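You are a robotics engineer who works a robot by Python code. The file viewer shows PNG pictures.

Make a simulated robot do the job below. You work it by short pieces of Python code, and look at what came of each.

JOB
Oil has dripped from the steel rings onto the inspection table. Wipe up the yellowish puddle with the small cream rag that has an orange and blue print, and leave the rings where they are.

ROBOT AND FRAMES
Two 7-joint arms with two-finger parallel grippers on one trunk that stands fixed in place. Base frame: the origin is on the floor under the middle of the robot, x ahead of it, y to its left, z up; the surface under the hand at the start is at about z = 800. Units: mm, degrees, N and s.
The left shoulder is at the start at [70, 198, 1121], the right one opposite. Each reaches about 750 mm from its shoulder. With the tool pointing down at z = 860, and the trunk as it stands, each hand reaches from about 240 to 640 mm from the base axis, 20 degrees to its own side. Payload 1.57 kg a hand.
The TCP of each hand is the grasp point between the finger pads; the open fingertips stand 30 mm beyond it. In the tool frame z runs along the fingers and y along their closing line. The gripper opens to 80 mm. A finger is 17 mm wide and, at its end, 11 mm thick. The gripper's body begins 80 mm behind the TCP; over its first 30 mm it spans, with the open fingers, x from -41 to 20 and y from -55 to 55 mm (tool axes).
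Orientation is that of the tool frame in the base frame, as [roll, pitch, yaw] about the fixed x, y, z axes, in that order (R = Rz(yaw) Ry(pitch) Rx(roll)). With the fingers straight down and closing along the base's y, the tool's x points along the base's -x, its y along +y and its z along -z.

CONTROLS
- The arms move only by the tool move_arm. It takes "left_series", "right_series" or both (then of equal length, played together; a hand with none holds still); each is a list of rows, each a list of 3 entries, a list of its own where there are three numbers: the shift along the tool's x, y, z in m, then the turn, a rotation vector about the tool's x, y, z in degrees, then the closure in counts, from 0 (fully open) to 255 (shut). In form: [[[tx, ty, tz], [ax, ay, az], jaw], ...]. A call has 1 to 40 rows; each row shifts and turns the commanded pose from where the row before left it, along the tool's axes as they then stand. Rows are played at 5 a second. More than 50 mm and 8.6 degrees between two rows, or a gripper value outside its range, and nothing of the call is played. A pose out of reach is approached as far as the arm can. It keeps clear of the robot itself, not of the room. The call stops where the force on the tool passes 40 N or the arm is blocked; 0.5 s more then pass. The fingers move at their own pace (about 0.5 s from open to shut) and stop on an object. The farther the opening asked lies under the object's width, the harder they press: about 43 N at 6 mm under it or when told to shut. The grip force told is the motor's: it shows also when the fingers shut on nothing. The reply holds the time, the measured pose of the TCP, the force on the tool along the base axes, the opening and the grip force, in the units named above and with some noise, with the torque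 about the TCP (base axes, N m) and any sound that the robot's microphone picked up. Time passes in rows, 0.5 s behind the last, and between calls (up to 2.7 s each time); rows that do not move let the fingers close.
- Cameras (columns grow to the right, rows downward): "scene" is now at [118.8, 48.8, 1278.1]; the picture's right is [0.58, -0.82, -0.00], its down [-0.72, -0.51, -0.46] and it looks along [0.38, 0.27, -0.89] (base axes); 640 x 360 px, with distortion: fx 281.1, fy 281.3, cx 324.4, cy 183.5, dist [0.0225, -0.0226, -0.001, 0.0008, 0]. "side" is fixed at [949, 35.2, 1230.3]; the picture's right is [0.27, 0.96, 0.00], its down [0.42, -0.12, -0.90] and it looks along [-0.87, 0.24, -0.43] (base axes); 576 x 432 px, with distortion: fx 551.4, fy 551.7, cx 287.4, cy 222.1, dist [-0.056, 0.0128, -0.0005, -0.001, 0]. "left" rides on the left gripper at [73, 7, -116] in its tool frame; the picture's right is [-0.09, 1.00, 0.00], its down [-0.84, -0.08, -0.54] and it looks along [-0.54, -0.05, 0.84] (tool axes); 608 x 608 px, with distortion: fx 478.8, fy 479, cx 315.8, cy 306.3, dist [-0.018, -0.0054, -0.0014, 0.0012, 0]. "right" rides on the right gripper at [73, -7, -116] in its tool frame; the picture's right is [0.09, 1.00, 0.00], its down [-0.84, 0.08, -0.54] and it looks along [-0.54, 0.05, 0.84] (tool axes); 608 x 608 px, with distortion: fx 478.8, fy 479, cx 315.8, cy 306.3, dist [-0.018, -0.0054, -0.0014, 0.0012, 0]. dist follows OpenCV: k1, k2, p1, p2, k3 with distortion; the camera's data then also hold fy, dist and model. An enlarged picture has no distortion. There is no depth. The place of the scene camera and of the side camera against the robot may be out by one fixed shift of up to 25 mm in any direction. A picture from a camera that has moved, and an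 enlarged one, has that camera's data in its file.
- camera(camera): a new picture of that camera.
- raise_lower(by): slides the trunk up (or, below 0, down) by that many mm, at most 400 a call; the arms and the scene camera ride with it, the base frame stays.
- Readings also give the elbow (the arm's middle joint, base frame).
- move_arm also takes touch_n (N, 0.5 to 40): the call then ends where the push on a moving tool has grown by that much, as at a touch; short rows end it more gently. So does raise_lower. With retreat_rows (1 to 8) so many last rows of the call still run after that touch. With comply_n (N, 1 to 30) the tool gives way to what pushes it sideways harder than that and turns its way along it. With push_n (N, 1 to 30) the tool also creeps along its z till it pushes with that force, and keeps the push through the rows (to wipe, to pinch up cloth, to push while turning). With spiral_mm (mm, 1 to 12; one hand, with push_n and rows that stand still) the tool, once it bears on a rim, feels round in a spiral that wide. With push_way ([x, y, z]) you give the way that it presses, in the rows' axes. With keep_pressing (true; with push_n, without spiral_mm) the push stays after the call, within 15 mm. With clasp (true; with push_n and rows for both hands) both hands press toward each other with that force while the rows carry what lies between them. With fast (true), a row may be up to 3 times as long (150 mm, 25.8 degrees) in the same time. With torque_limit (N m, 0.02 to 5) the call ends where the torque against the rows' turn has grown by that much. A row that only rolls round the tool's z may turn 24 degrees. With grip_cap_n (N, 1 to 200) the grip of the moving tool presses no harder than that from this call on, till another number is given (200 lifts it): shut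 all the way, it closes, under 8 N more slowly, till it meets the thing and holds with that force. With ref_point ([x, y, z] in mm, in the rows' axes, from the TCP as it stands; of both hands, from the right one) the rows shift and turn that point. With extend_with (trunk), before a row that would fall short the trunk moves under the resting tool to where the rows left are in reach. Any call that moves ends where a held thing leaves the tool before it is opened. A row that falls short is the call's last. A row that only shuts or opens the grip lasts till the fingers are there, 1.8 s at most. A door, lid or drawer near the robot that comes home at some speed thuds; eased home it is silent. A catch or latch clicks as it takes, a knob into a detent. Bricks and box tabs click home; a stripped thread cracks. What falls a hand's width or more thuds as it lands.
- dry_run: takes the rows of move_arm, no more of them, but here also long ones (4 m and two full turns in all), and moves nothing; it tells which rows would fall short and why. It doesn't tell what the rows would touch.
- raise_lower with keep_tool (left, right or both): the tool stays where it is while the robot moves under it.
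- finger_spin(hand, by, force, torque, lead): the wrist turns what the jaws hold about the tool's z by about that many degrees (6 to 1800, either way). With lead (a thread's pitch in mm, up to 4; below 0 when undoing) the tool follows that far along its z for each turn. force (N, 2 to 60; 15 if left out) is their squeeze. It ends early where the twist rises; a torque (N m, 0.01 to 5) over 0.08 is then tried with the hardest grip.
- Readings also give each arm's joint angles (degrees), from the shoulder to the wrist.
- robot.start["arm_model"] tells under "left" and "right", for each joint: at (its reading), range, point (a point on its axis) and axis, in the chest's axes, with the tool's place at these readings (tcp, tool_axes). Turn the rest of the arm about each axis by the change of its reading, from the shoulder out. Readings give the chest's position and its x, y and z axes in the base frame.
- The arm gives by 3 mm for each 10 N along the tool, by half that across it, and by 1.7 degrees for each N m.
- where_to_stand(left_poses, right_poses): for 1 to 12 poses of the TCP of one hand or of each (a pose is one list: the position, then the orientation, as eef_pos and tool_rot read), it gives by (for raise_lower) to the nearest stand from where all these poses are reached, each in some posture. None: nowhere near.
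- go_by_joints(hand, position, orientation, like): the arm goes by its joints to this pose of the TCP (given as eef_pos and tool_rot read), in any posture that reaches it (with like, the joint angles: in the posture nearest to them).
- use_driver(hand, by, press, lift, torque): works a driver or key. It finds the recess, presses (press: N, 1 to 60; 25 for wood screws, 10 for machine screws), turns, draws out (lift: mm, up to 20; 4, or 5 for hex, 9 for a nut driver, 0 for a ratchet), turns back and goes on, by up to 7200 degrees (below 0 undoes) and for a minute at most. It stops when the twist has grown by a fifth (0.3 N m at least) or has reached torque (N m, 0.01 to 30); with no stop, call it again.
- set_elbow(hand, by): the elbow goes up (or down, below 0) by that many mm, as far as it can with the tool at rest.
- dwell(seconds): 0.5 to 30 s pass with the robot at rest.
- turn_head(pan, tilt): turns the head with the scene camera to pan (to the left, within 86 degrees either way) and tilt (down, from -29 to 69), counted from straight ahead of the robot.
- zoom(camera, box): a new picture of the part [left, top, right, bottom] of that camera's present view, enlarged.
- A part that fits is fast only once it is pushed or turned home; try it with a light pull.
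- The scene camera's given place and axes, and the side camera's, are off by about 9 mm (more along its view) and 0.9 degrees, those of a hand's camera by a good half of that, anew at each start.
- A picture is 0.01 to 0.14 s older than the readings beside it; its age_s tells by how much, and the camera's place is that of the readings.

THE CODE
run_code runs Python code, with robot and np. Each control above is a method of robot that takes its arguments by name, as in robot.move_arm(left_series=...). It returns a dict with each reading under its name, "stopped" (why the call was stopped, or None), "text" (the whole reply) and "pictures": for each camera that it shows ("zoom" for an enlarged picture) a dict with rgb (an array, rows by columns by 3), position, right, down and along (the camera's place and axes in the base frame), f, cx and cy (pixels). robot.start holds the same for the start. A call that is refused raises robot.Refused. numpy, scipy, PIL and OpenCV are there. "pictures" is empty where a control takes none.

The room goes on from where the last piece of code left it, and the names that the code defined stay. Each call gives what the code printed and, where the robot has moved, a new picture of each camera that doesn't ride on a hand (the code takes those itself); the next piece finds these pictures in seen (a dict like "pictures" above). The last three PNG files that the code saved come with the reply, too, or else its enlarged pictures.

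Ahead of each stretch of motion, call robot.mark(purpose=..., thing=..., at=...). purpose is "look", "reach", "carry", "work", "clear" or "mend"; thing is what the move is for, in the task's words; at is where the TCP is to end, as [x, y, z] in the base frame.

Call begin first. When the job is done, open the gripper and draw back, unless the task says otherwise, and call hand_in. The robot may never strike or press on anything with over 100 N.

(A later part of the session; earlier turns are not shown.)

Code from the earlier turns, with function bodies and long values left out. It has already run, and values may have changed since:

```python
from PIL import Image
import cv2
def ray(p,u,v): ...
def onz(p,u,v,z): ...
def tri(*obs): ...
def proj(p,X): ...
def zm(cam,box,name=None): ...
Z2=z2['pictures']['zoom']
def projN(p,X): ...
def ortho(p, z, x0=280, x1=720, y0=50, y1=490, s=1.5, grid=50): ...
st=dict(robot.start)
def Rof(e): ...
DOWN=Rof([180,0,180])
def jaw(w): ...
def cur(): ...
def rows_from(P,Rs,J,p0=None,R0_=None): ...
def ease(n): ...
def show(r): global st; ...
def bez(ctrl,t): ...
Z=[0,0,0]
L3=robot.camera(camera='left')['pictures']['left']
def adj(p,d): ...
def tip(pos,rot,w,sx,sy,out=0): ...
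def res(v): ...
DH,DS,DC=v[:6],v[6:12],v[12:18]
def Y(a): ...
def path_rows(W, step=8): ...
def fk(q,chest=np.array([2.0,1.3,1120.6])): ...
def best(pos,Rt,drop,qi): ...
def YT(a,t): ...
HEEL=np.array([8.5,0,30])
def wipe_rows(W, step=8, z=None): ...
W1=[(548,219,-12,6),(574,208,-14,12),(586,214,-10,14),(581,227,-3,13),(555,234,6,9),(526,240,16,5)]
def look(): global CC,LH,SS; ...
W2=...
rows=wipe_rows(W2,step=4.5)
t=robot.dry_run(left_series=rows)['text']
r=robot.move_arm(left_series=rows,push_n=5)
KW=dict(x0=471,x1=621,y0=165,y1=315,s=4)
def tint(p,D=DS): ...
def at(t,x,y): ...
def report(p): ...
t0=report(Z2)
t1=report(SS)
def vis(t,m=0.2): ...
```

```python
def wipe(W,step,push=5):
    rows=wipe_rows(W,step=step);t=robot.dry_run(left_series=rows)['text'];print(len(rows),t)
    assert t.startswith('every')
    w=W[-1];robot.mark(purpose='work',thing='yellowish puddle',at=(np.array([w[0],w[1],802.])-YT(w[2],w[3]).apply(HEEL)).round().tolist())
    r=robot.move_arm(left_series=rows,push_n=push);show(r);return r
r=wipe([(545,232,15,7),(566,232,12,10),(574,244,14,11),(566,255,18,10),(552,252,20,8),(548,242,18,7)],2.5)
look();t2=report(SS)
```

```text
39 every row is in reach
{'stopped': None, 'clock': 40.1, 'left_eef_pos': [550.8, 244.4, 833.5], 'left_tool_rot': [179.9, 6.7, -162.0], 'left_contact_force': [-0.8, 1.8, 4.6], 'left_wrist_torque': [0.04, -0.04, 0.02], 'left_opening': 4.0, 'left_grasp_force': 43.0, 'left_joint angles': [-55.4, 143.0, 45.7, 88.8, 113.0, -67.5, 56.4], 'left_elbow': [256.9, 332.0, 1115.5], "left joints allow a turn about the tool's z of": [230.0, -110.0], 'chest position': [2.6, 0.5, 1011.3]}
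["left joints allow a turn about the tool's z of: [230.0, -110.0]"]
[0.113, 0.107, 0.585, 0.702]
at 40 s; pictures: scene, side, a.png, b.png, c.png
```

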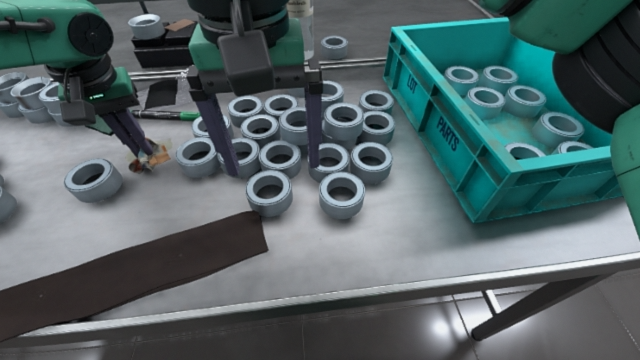

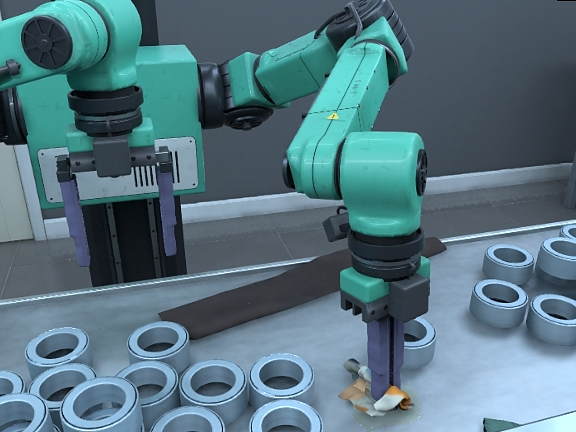

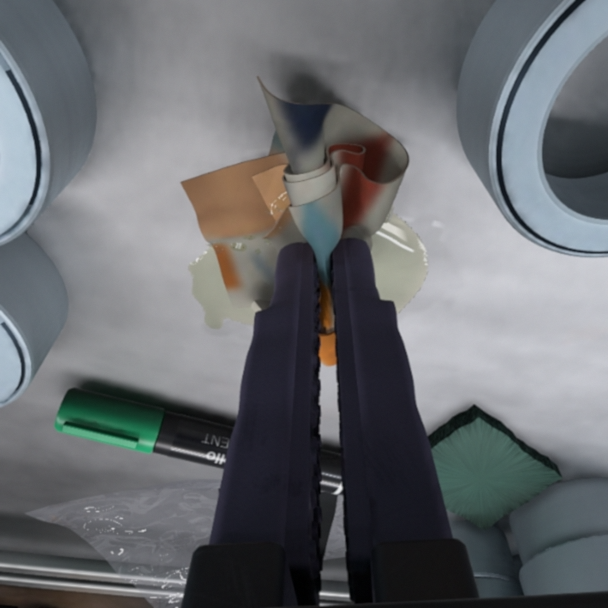

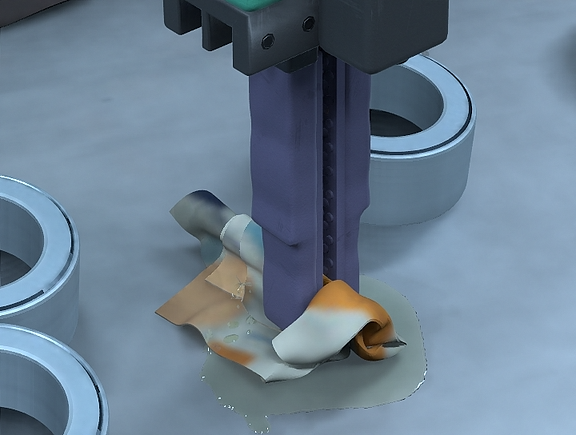

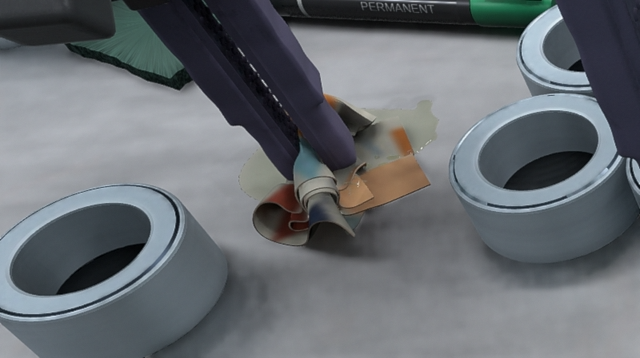

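```python
def rep2(p):
    t=tint(p);print([at(t,x,y) for x,y in((578,213),(582,235),(584,256),(578,266))]);return t
rep2(Z2);ta=rep2(SS)
Ha=zm('left',[160,60,460,360])
robot.mark(purpose='work',thing='yellowish puddle',at=list(st['left_eef_pos']))
r=robot.dwell(seconds=15);show(r)
SS=zm('side',[290,300,466,432],'b.png');tb=rep2(SS)
Hb=zm('left',[160,60,460,360])
Image.fromarray(np.hstack([Ha['rgb'],Hb['rgb']])).save('c.png')
Image.fromarray(np.hstack([vis(t1),vis(ta),vis(tb)])).save('a.png')
```

```text
[0.134, 0.101, 0.116, 0.095]
[0.113, 0.104, 0.111, 0.111]
{'stopped': None, 'clock': 55.1, 'left_eef_pos': [550.9, 244.4, 833.5], 'left_tool_rot': [179.9, 6.7, -162.0], 'left_contact_force': [0.0, 1.7, 4.8], 'left_mean force': [-0.12, 1.5, 4.7], 'left_wrist_torque': [0.03, 0.03, 0.04], 'left_opening': 4.0, 'left_grasp_force': 43.0, 'left_joint angles': [-55.4, 143.0, 45.7, 88.8, 113.0, -67.4, 56.4], 'left_elbow': [256.9, 332.0, 1115.5], 'chest position': [2.6, 0.5, 1011.3]}
[]
[0.123, 0.114, 0.115, 0.114]
at 55 s; pictures: scene, side, b.png, c.png, a.png
```

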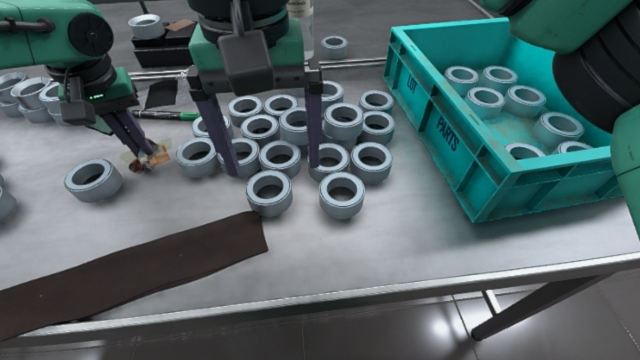

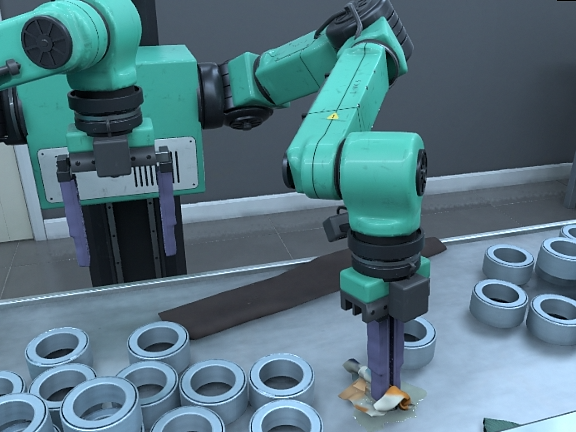

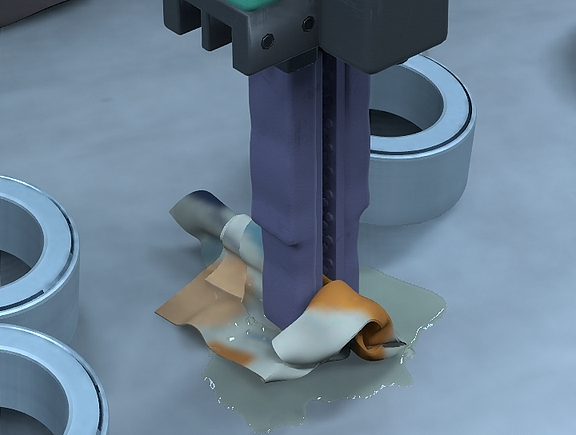

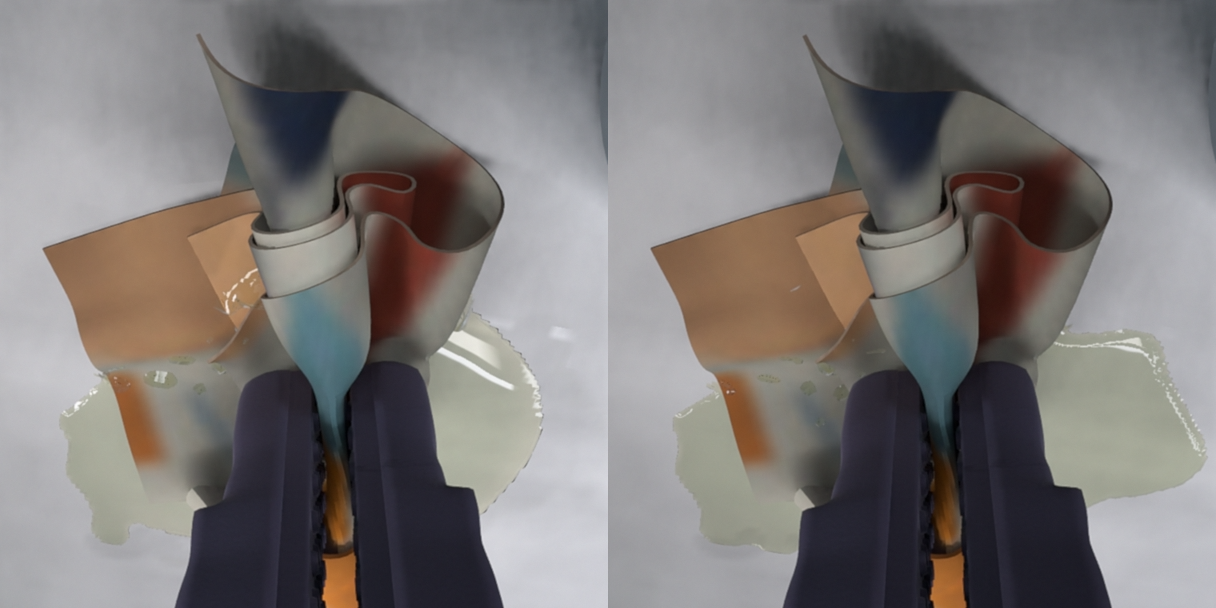

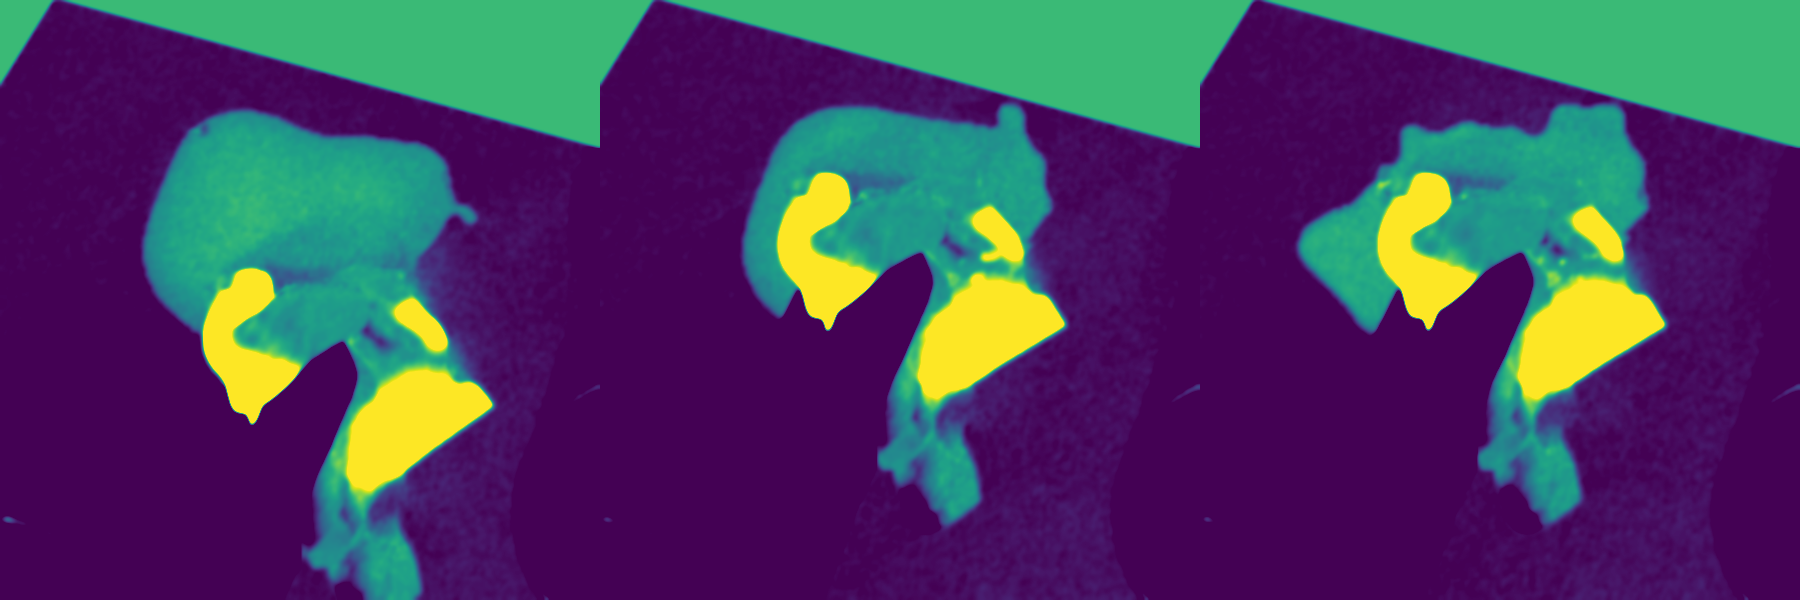

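```python
_=zm('side',[335,360,431,432],'a.png')
_=zm('left',[180,170,330,320],'b.png')
_=zm('scene',[105,132,195,183],'c.png')
```

```text
at 55 s; pictures: a.png, b.png, c.png
```

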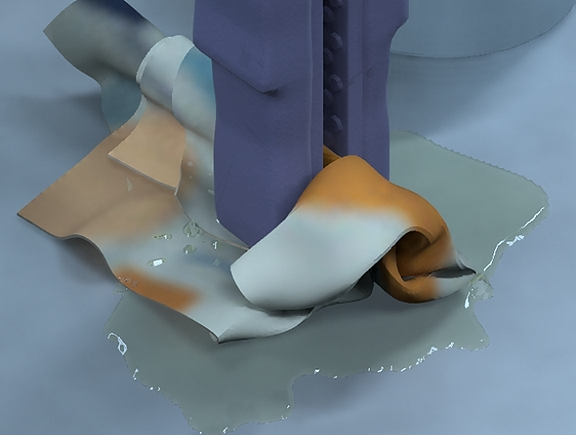

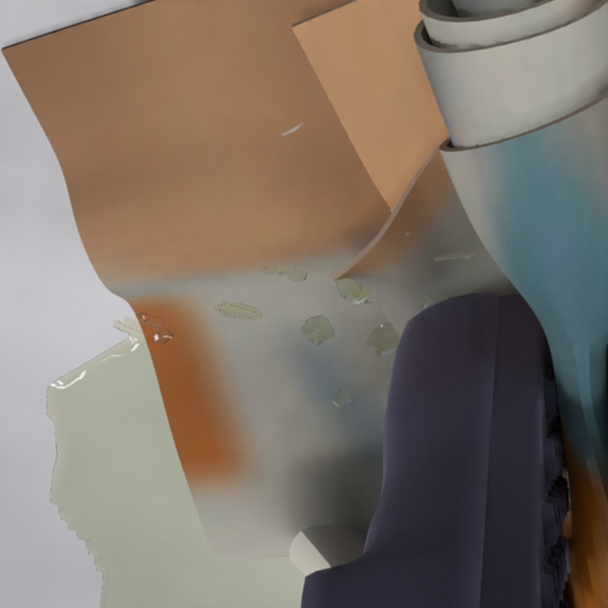

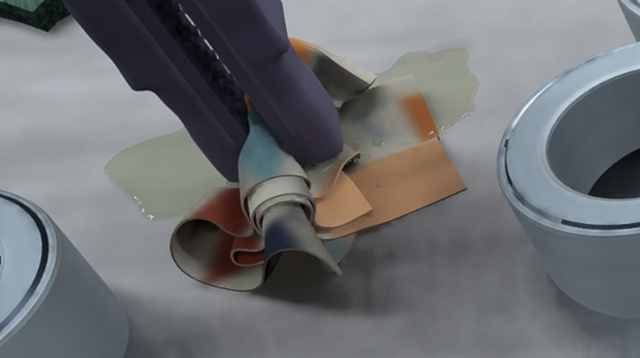

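```python
robot.mark(purpose='work',thing='yellowish puddle',at=list(st['left_eef_pos']))
r=robot.move_arm(left_series=[[Z,Z,255]]*8,push_n=1.5,grip_cap_n=6);show(r)
Ha=zm('left',[160,60,460,360]);Sa=zm('side',[290,300,466,432]);ta=rep2(Sa)
r=robot.dwell(seconds=8);show(r)
SS=zm('side',[290,300,466,432],'b.png');tc=rep2(SS)
Hb=zm('left',[160,60,460,360])
Image.fromarray(np.hstack([Ha['rgb'],Hb['rgb']])).save('c.png')
Image.fromarray(np.hstack([vis(tb),vis(ta),vis(tc)])).save('a.png')
```

```text
{'stopped': None, 'clock': 56.9, 'left_eef_pos': [551.7, 242.3, 833.6], 'left_tool_rot': [179.9, 6.7, -162.4], 'left_contact_force': [0.2, 1.0, 2.6], 'left_mean force': [0.17, 0.73, 1.9], 'left_wrist_torque': [0.03, 0.01, -0.03], 'left_opening': 5.0, 'left_grasp_force': 7.6, 'left_joint angles': [-55.3, 142.9, 45.8, 89.1, 113.0, -67.5, 56.1], 'left_elbow': [251.9, 333.3, 1116.2], "left joints allow a turn about the tool's z of": [230.0, -110.0], 'chest position': [2.3, 0.4, 1012.2]}
["left joints allow a turn about the tool's z of: [230.0, -110.0]"]
[0.122, 0.112, 0.113, 0.113]
{'stopped': None, 'clock': 64.9, 'left_eef_pos': [551.7, 242.2, 833.5], 'left_tool_rot': [179.9, 6.7, -162.5], 'left_contact_force': [0.0, 1.2, 2.6], 'left_mean force': [0.32, 0.81, 2.17], 'left_wrist_torque': [0.05, -0.03, 0.03], 'left_opening': 5.0, 'left_grasp_force': 7.7, 'left_joint angles': [-55.3, 143.0, 45.8, 89.1, 113.0, -67.5, 56.1], 'left_elbow': [251.9, 333.3, 1116.2], 'chest position': [2.2, 0.3, 1012.1]}
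[]
[0.119, 0.11, 0.111, 0.087]
at 65 s; pictures: scene, side, b.png, c.png, a.png
```

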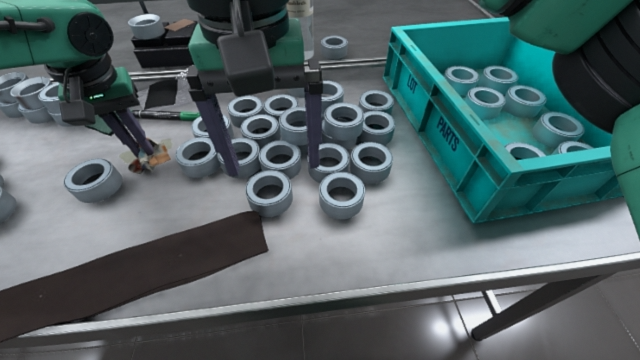

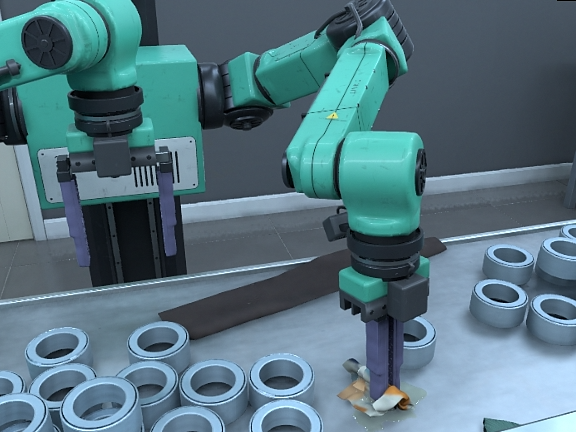

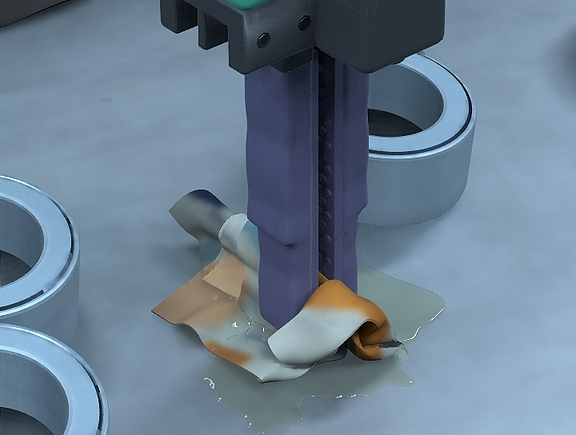

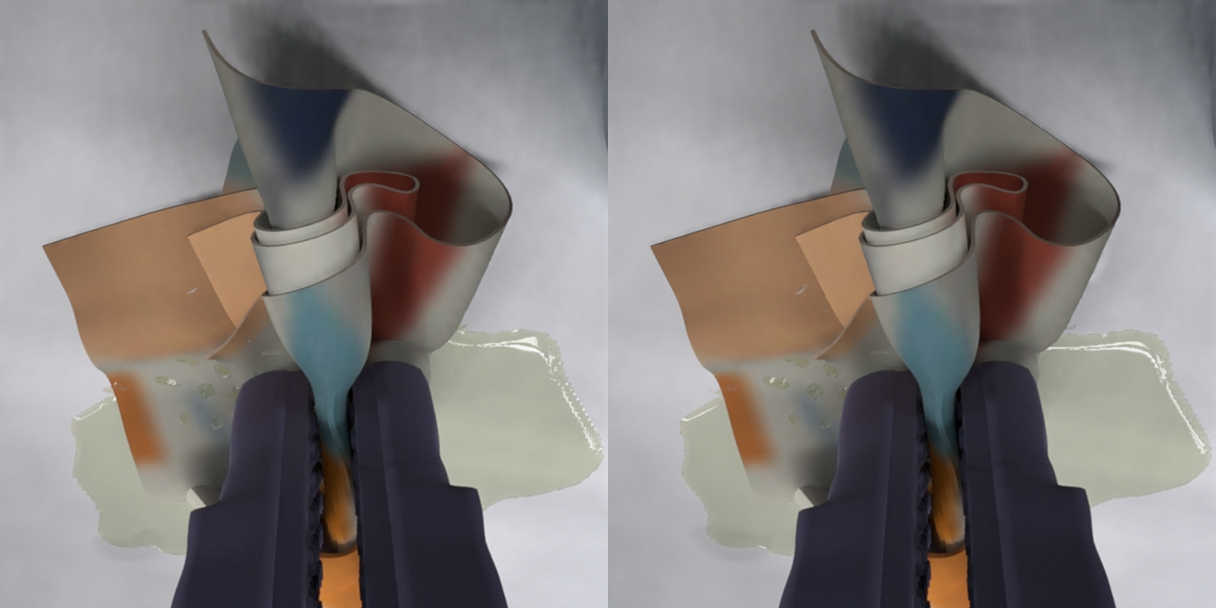

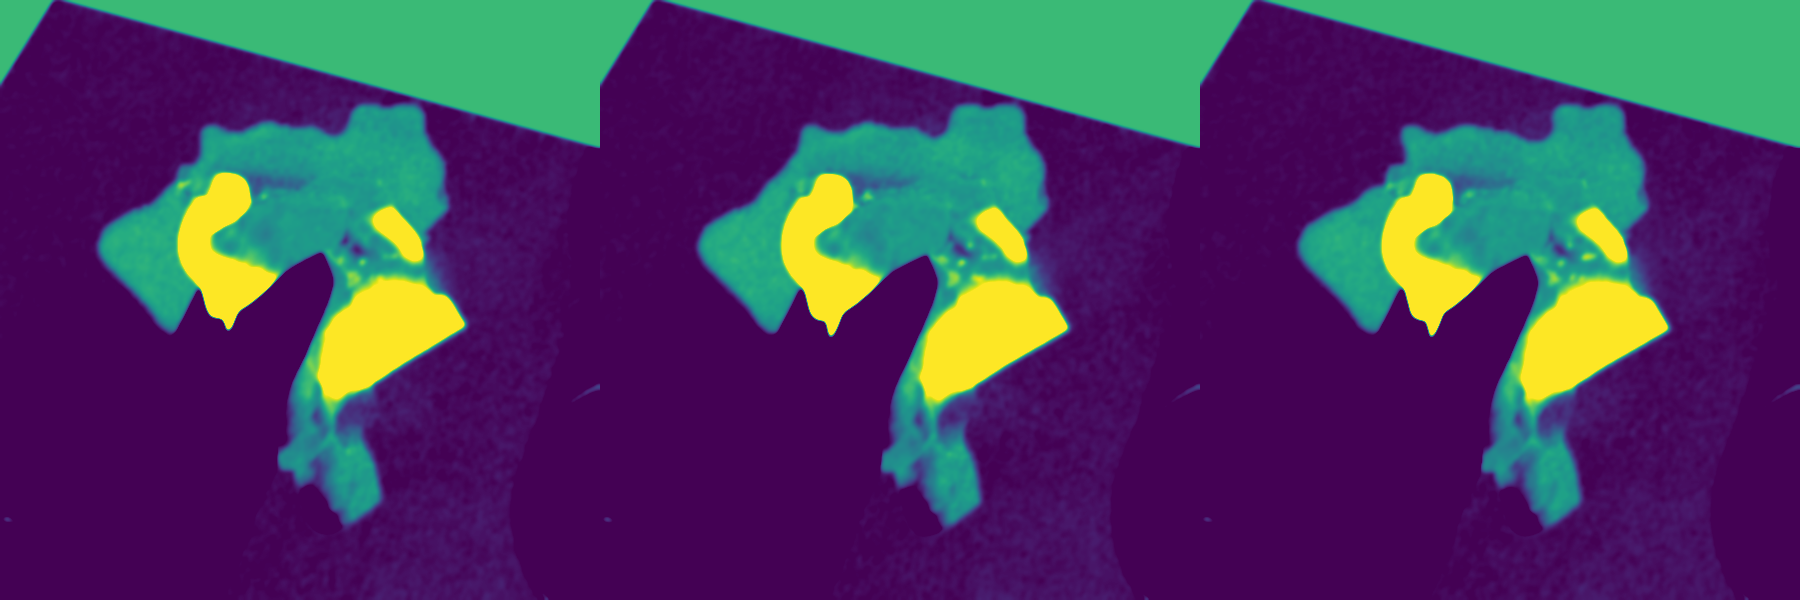

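```python
LH=robot.camera(camera='left')['pictures']['left']
def crop(p,b=(160,60,460,380),k=2.4): return cv2.resize(p['rgb'][b[1]:b[3],b[0]:b[2]],None,fx=k,fy=k,interpolation=cv2.INTER_CUBIC)
Image.fromarray(np.hstack([crop(L3),crop(LH)])).save('a.png')
def col(p,u,v): return p['rgb'][v-2:v+3,u-2:u+3].reshape(-1,3).mean(0).round()
for nm,(u,v) in dict(B=(210,200),C=(272,185),roll=(310,187),blue=(320,220),A=(275,105),G=(380,200),front=(328,350),finger=(280,400)).items():
    print(nm,col(L3,u,v),col(LH,u,v))
RR=zm('right',[440,120,608,400],'b.png')
```

```text
B [155. 118.  90.] [132.  99.  74.]
C [151. 114.  82.] [154. 118.  84.]
roll [161. 159. 151.] [154. 151. 142.]
blue [ 87. 116. 124.] [ 73. 100. 107.]
A [108. 107. 103.] [93. 93. 87.]
G [144. 142. 134.] [123. 110. 102.]
front [161.  96.  45.] [165. 100.  47.]
finger [48. 46. 62.] [32. 31. 42.]
at 65 s; pictures: a.png, b.png
```

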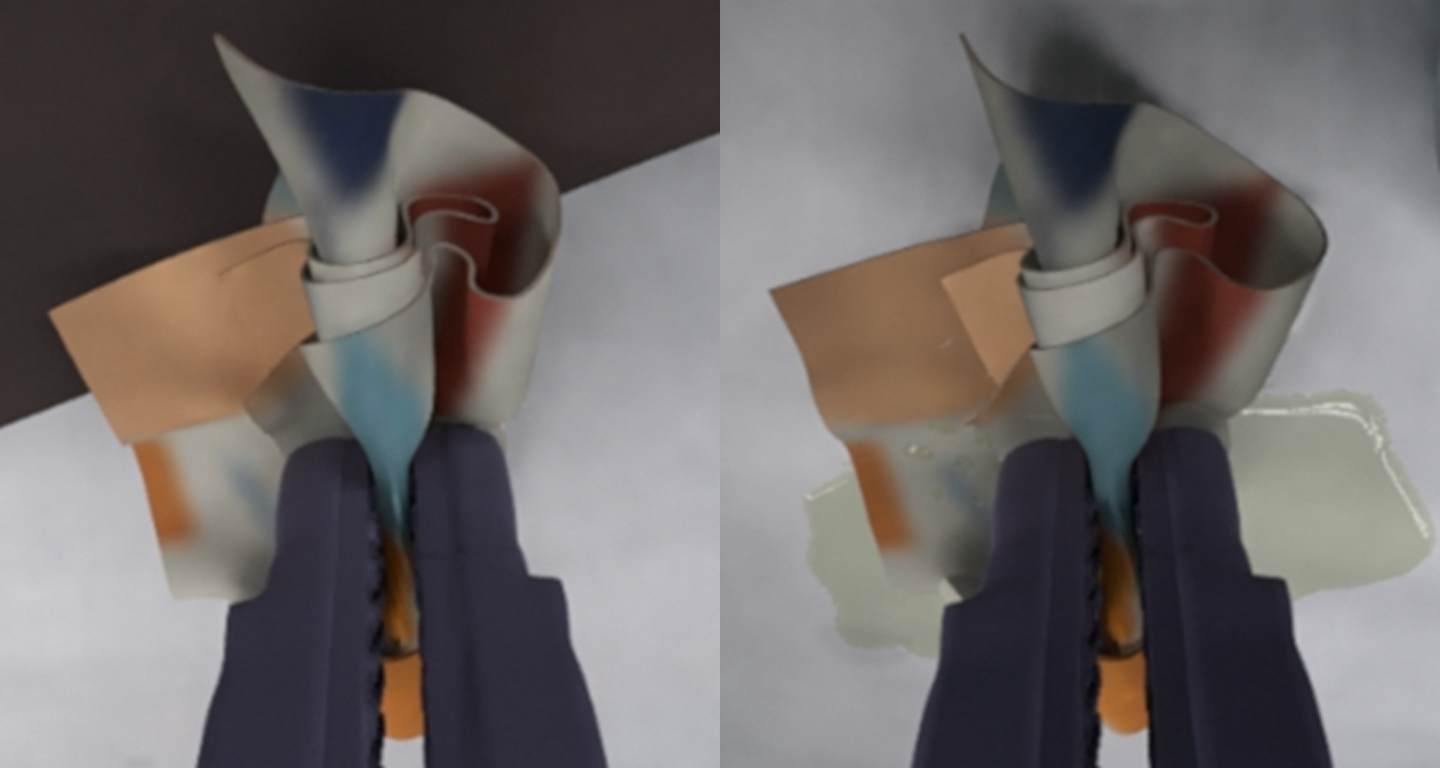

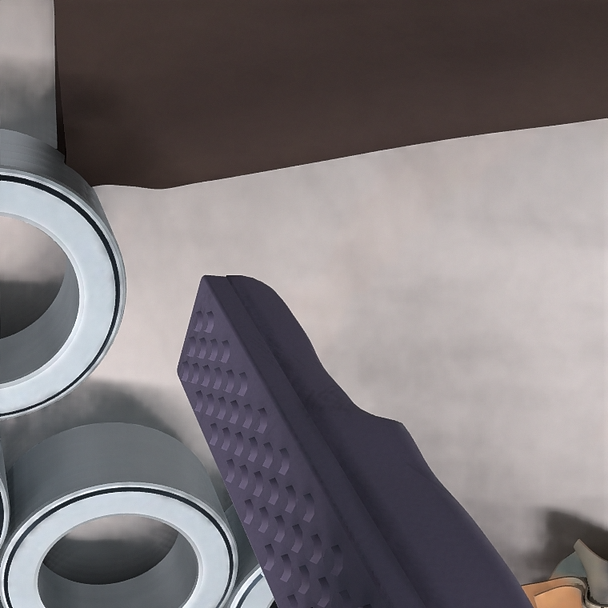

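```python
Ha=Hb;Sa=SS;ta=tc
r=robot.dwell(seconds=25);show(r)
SS=zm('side',[290,300,466,432]);tc=rep2(SS)
Hb=zm('left',[160,60,460,360])
Image.fromarray(np.hstack([Sa['rgb'],SS['rgb']])).save('b.png')
Image.fromarray(np.hstack([Ha['rgb'],Hb['rgb']])).save('c.png')
def diff(a,b,k=6): return np.clip(128+k*cv2.GaussianBlur(b['rgb'].astype(float)-a['rgb'],(0,0),2),0,255).astype(np.uint8)
d1=diff(Ha,Hb);d2=cv2.resize(diff(Sa,SS),(805,608))
Image.fromarray(np.hstack([d1,d2])).save('a.png')
```

```text
{'stopped': None, 'clock': 89.9, 'left_eef_pos': [551.7, 242.2, 833.5], 'left_tool_rot': [179.9, 6.7, -162.5], 'left_contact_force': [0.7, 0.1, 2.4], 'left_mean force': [0.33, 0.77, 2.15], 'left_wrist_torque': [0.02, 0.0, -0.01], 'left_opening': 5.0, 'left_grasp_force': 8.2, 'left_joint angles': [-55.3, 143.0, 45.8, 89.1, 113.0, -67.5, 56.1], 'left_elbow': [251.9, 333.3, 1116.2], 'chest position': [2.2, 0.3, 1012.1]}
[]
[0.115, 0.101, 0.106, 0.003]
at 90 s; pictures: scene, side, b.png, c.png, a.png
```

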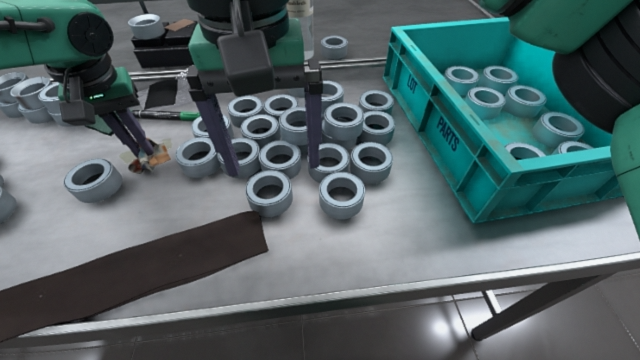

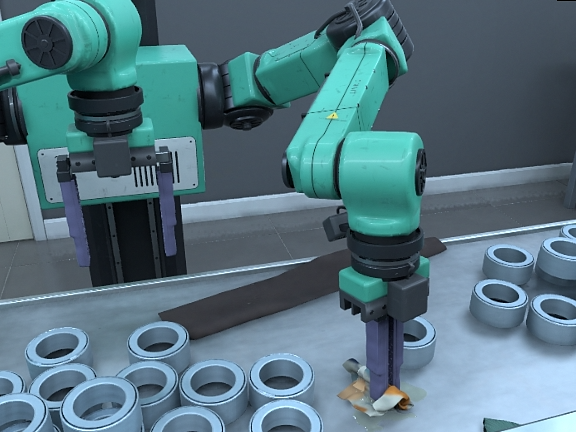

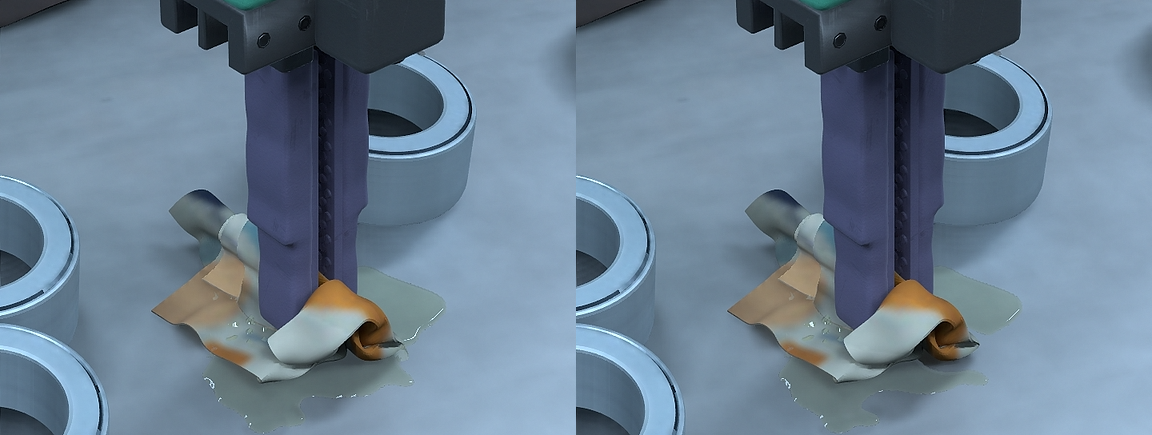

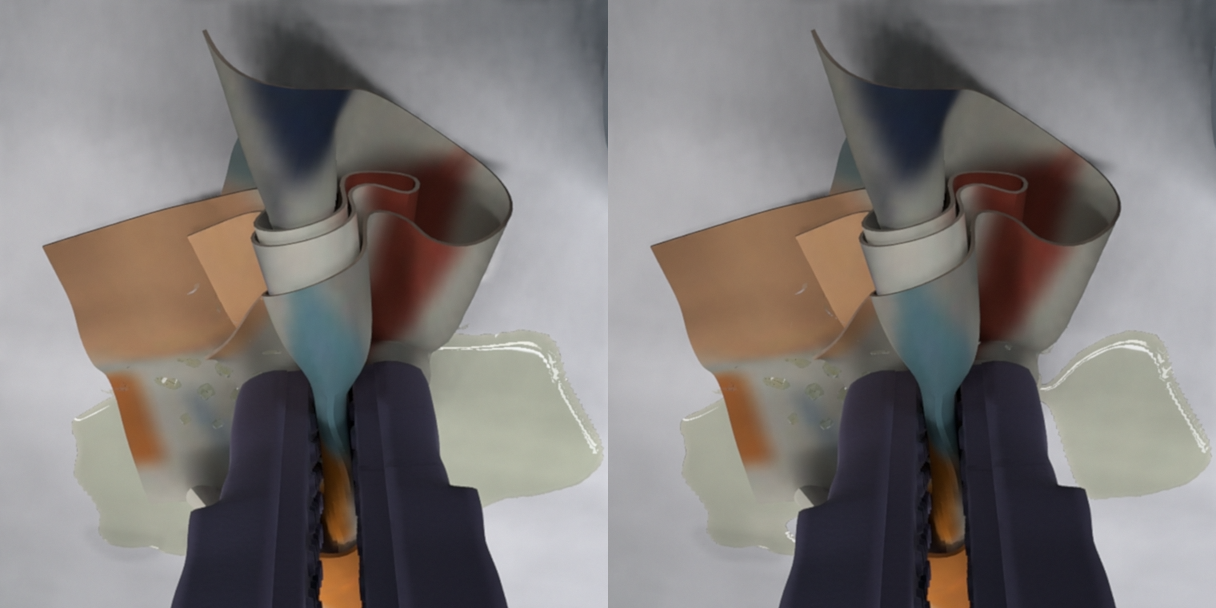

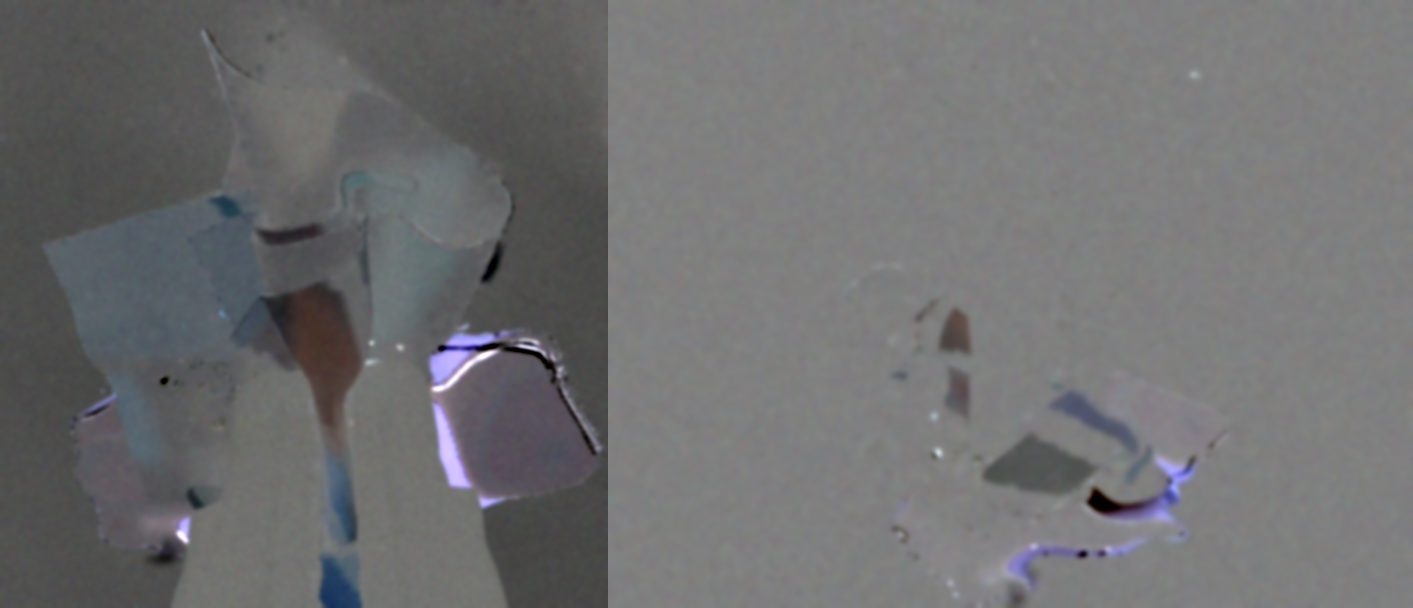

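```python
def handadj(p):
    # hand camera correction, carried along with the tool
    Q=cur()[1]*DOWN.inv()
    return adj(p,np.r_[Q.apply(DH[:3]),Q.apply(DH[3:])])
def maps():
    global LH,SS,CC
    LH=robot.camera(camera='left')['pictures']['left']
    SS=zm('side',[290,300,466,432]);CC=zm('scene',[85,122,205,190])
    Image.fromarray(np.hstack([ortho(handadj(LH),800.5,grid=25,**KW),ortho(adj(SS,DS),800.5,grid=25,**KW)])).save('a.png')
    Image.fromarray(np.hstack([SS['rgb'],cv2.resize(CC['rgb'],(int(640*SS['rgb'].shape[0]/CC['rgb'].shape[0]),SS['rgb'].shape[0]))])).save('b.png')
    Image.fromarray(LH['rgb']).save('c.png')
print([onz(handadj(Hb),u-608,v,800.5).round() for u,v in((1050,390),(1130,332),(1170,350),(1210,455),(1180,485),(1090,497))])
r=wipe([(553,258,32,8),(557,276,48,9)],1.0,push=2)
r=robot.dwell(seconds=5)
maps()
```

```text
[array([548., 260., 800.]), array([535., 268., 800.]), array([537., 276., 800.]), array([555., 289., 800.]), array([562., 287., 800.]), array([567., 273., 800.])]
37 every row is in reach
{'stopped': None, 'clock': 97.7, 'left_eef_pos': [558.7, 279.6, 833.8], 'left_tool_rot': [-179.9, 8.7, -131.7], 'left_contact_force': [-0.4, -0.2, 1.4], 'left_wrist_torque': [-0.01, -0.01, 0.0], 'left_opening': 5.0, 'left_grasp_force': 7.9, 'left_joint angles': [-54.4, 145.0, 40.7, 84.5, 113.9, -67.9, 82.2], 'left_elbow': [257.9, 329.5, 1120.2], "left joints allow a turn about the tool's z of": [250.0, -90.0], 'chest position': [2.3, 0.1, 1012.1]}
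["left joints allow a turn about the tool's z of: [250.0, -90.0]"]
at 103 s; pictures: scene, side, a.png, b.png, c.png
```

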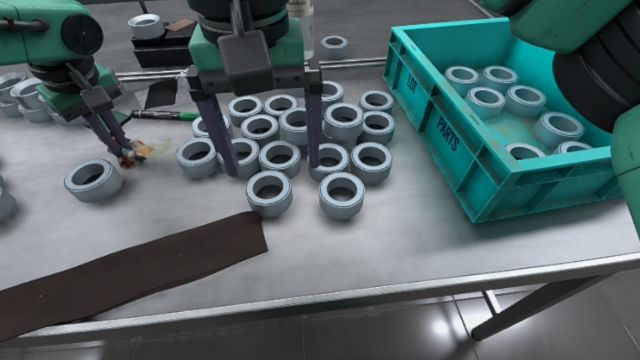

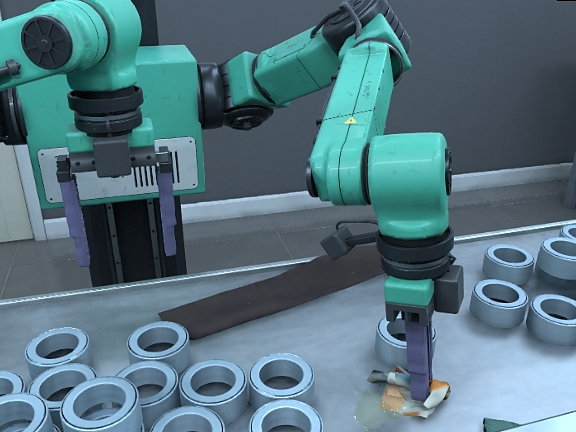

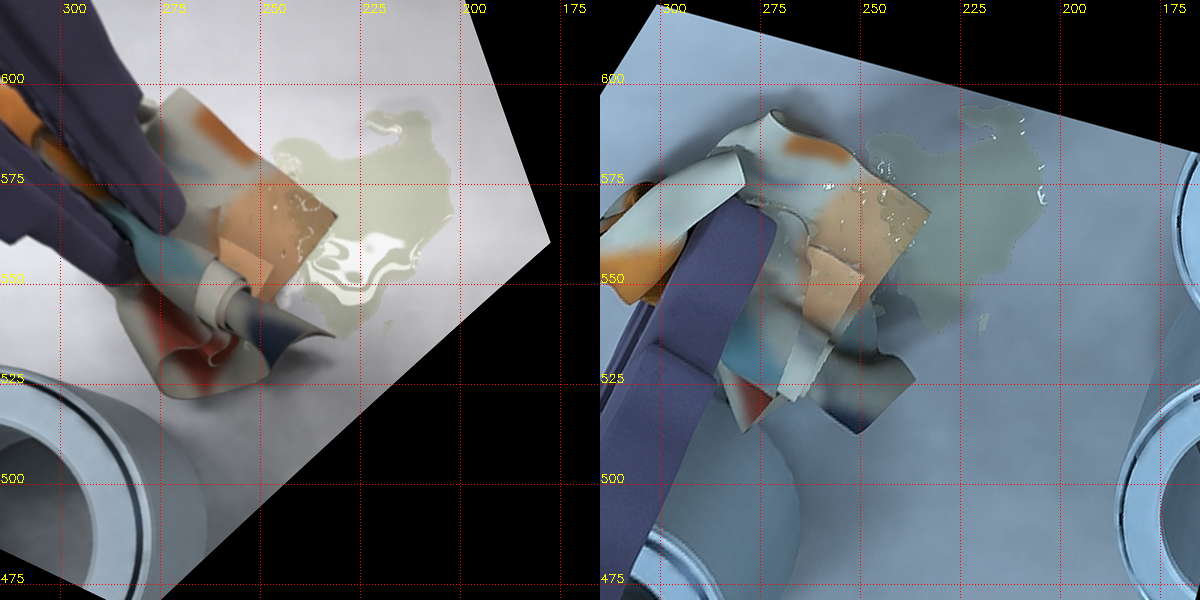

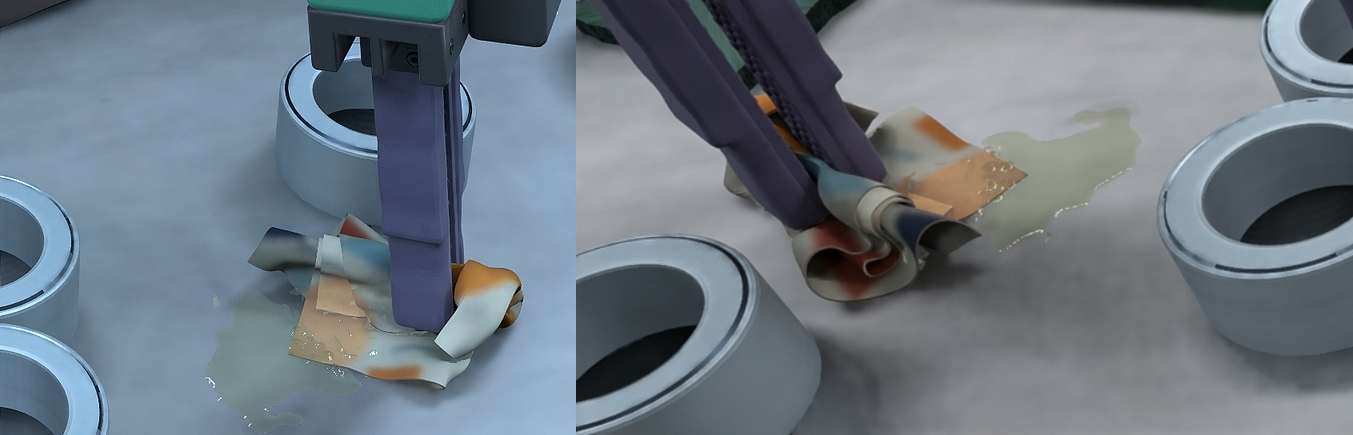

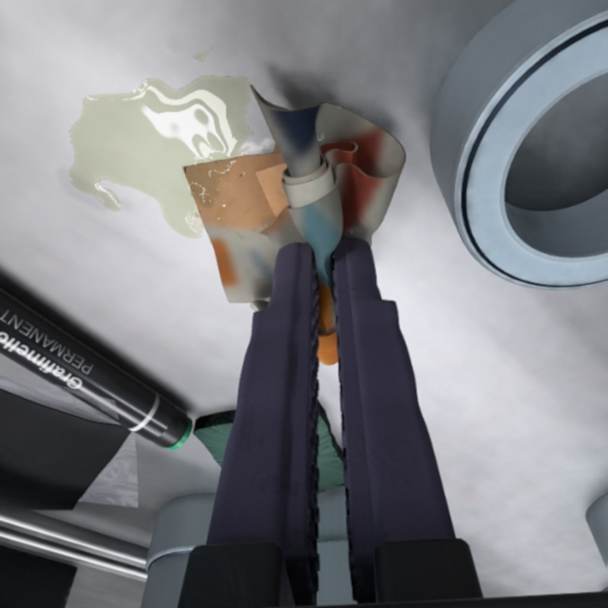

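```python
r=wipe([(566,256,28,10),(570,238,8,11),(570,224,-6,11)],1.4,push=2)
r=robot.dwell(seconds=10)
maps()
```

```text
40 every row is in reach
{'stopped': None, 'clock': 111.0, 'left_eef_pos': [572.7, 225.4, 833.2], 'left_tool_rot': [179.5, 11.2, 174.0], 'left_contact_force': [-0.5, 1.1, 1.8], 'left_wrist_torque': [0.02, 0.02, 0.03], 'left_opening': 5.0, 'left_grasp_force': 8.1, 'left_joint angles': [-57.9, 143.0, 48.8, 88.3, 109.9, -63.1, 34.6], 'left_elbow': [260.9, 332.3, 1109.9], "left joints allow a turn about the tool's z of": [200.0, -140.0], 'chest position': [2.3, 0.3, 1012.1]}
["left joints allow a turn about the tool's z of: [200.0, -140.0]"]
at 121 s; pictures: scene, side, a.png, b.png, c.png
```

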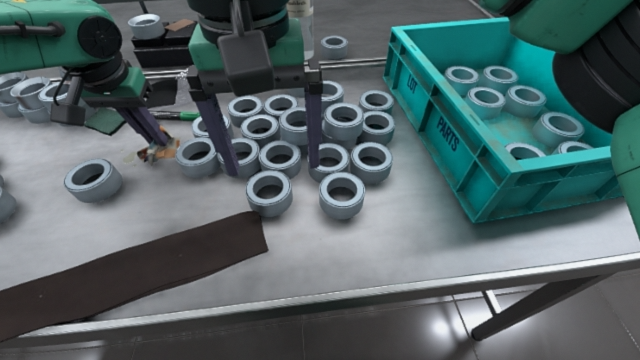

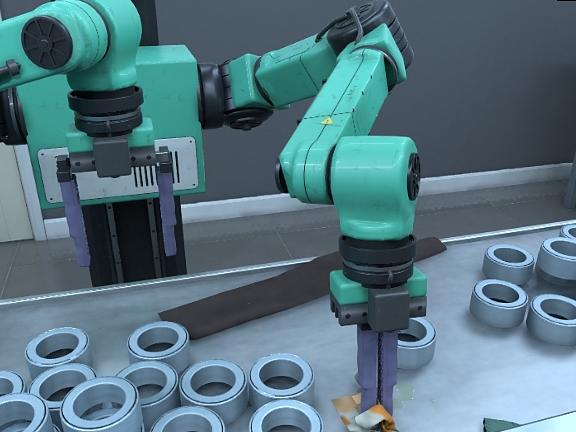

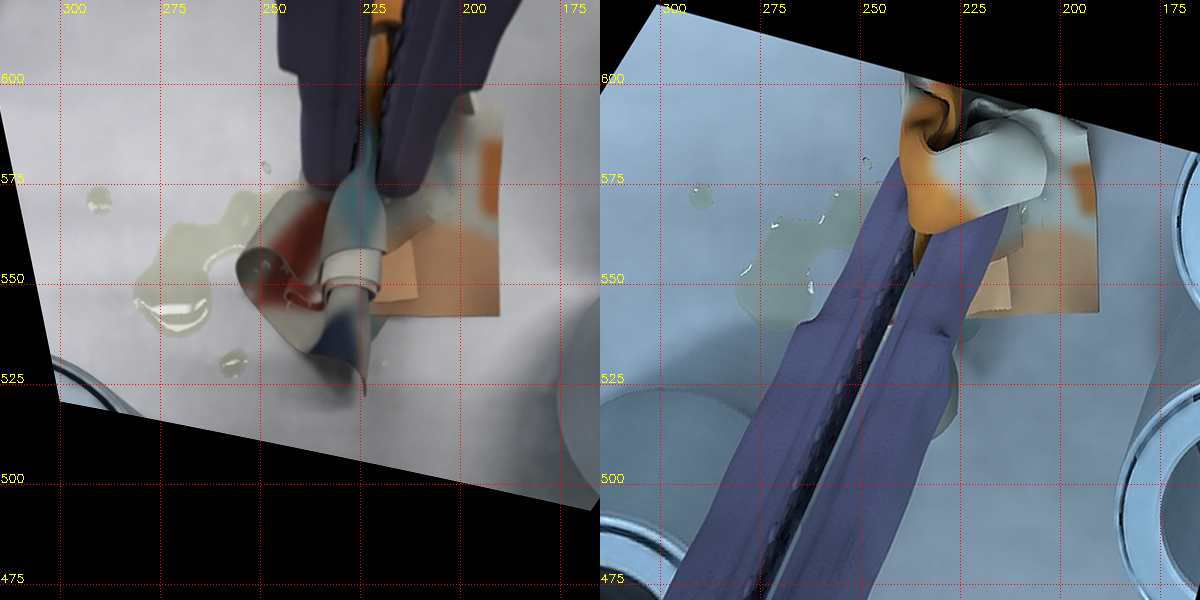

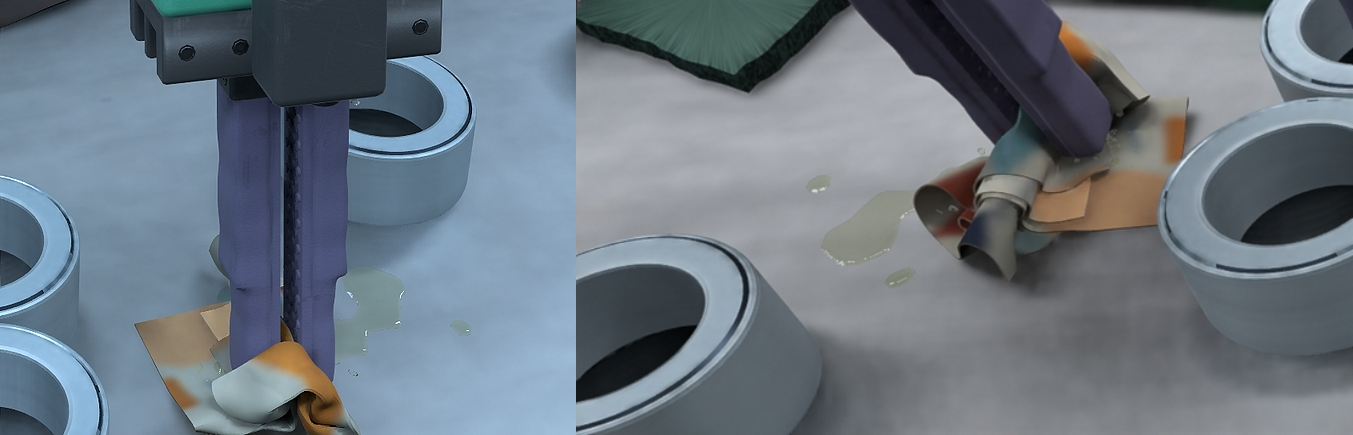

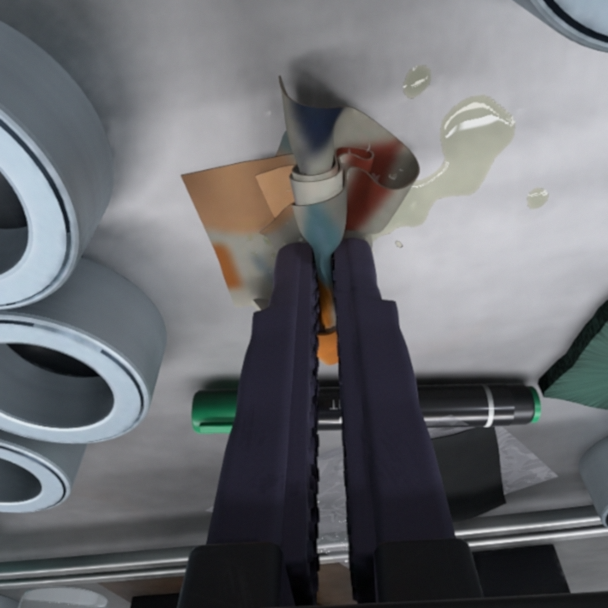

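```python
robot.mark(purpose='work',thing='yellowish puddle',at=list(st['left_eef_pos']))
r=robot.move_arm(left_series=[[Z,Z,255]]*6,push_n=1,grip_cap_n=2);show(r)
Ha=zm('left',[160,30,560,430]);Sa=zm('side',[290,300,466,432])
r=robot.dwell(seconds=25);show(r)
maps()
Hb=zm('left',[160,30,560,430])
def diff(a,b,k=6):
    A=a['rgb'].astype(float);B=b['rgb'].astype(float);B*=np.median(A/(B+1e-3))
    return np.clip(128+k*cv2.GaussianBlur(B-A,(0,0),2),0,255).astype(np.uint8)
Image.fromarray(np.hstack([Hb['rgb'],diff(Ha,Hb),cv2.resize(diff(Sa,SS),(805,608))])).save('c.png')
```

```text
{'stopped': None, 'clock': 122.4, 'left_eef_pos': [572.6, 225.1, 833.5], 'left_tool_rot': [179.6, 11.2, 174.0], 'left_contact_force': [-0.1, 0.4, 0.3], 'left_mean force': [0.0, 0.48, 0.99], 'left_wrist_torque': [0.01, -0.02, 0.01], 'left_opening': 5.2, 'left_grasp_force': 4.9, 'left_joint angles': [-57.8, 143.0, 48.9, 88.3, 110.0, -63.1, 34.6], 'left_elbow': [260.1, 329.3, 1111.1], "left joints allow a turn about the tool's z of": [200.0, -140.0], 'chest position': [2.4, 0.3, 1012.1]}
["left joints allow a turn about the tool's z of: [200.0, -140.0]"]
{'stopped': None, 'clock': 147.4, 'left_eef_pos': [572.6, 225.1, 833.5], 'left_tool_rot': [179.6, 11.2, 174.0], 'left_contact_force': [0.5, 1.4, 1.1], 'left_mean force': [0.06, 0.42, 0.97], 'left_wrist_torque': [0.01, 0.02, 0.04], 'left_opening': 5.2, 'left_grasp_force': 5.4, 'left_joint angles': [-57.9, 143.0, 48.9, 88.3, 110.0, -63.1, 34.6], 'left_elbow': [260.1, 329.3, 1111.1], 'chest position': [2.4, 0.3, 1012.1]}
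[]
at 147 s; pictures: scene, side, a.png, b.png
```

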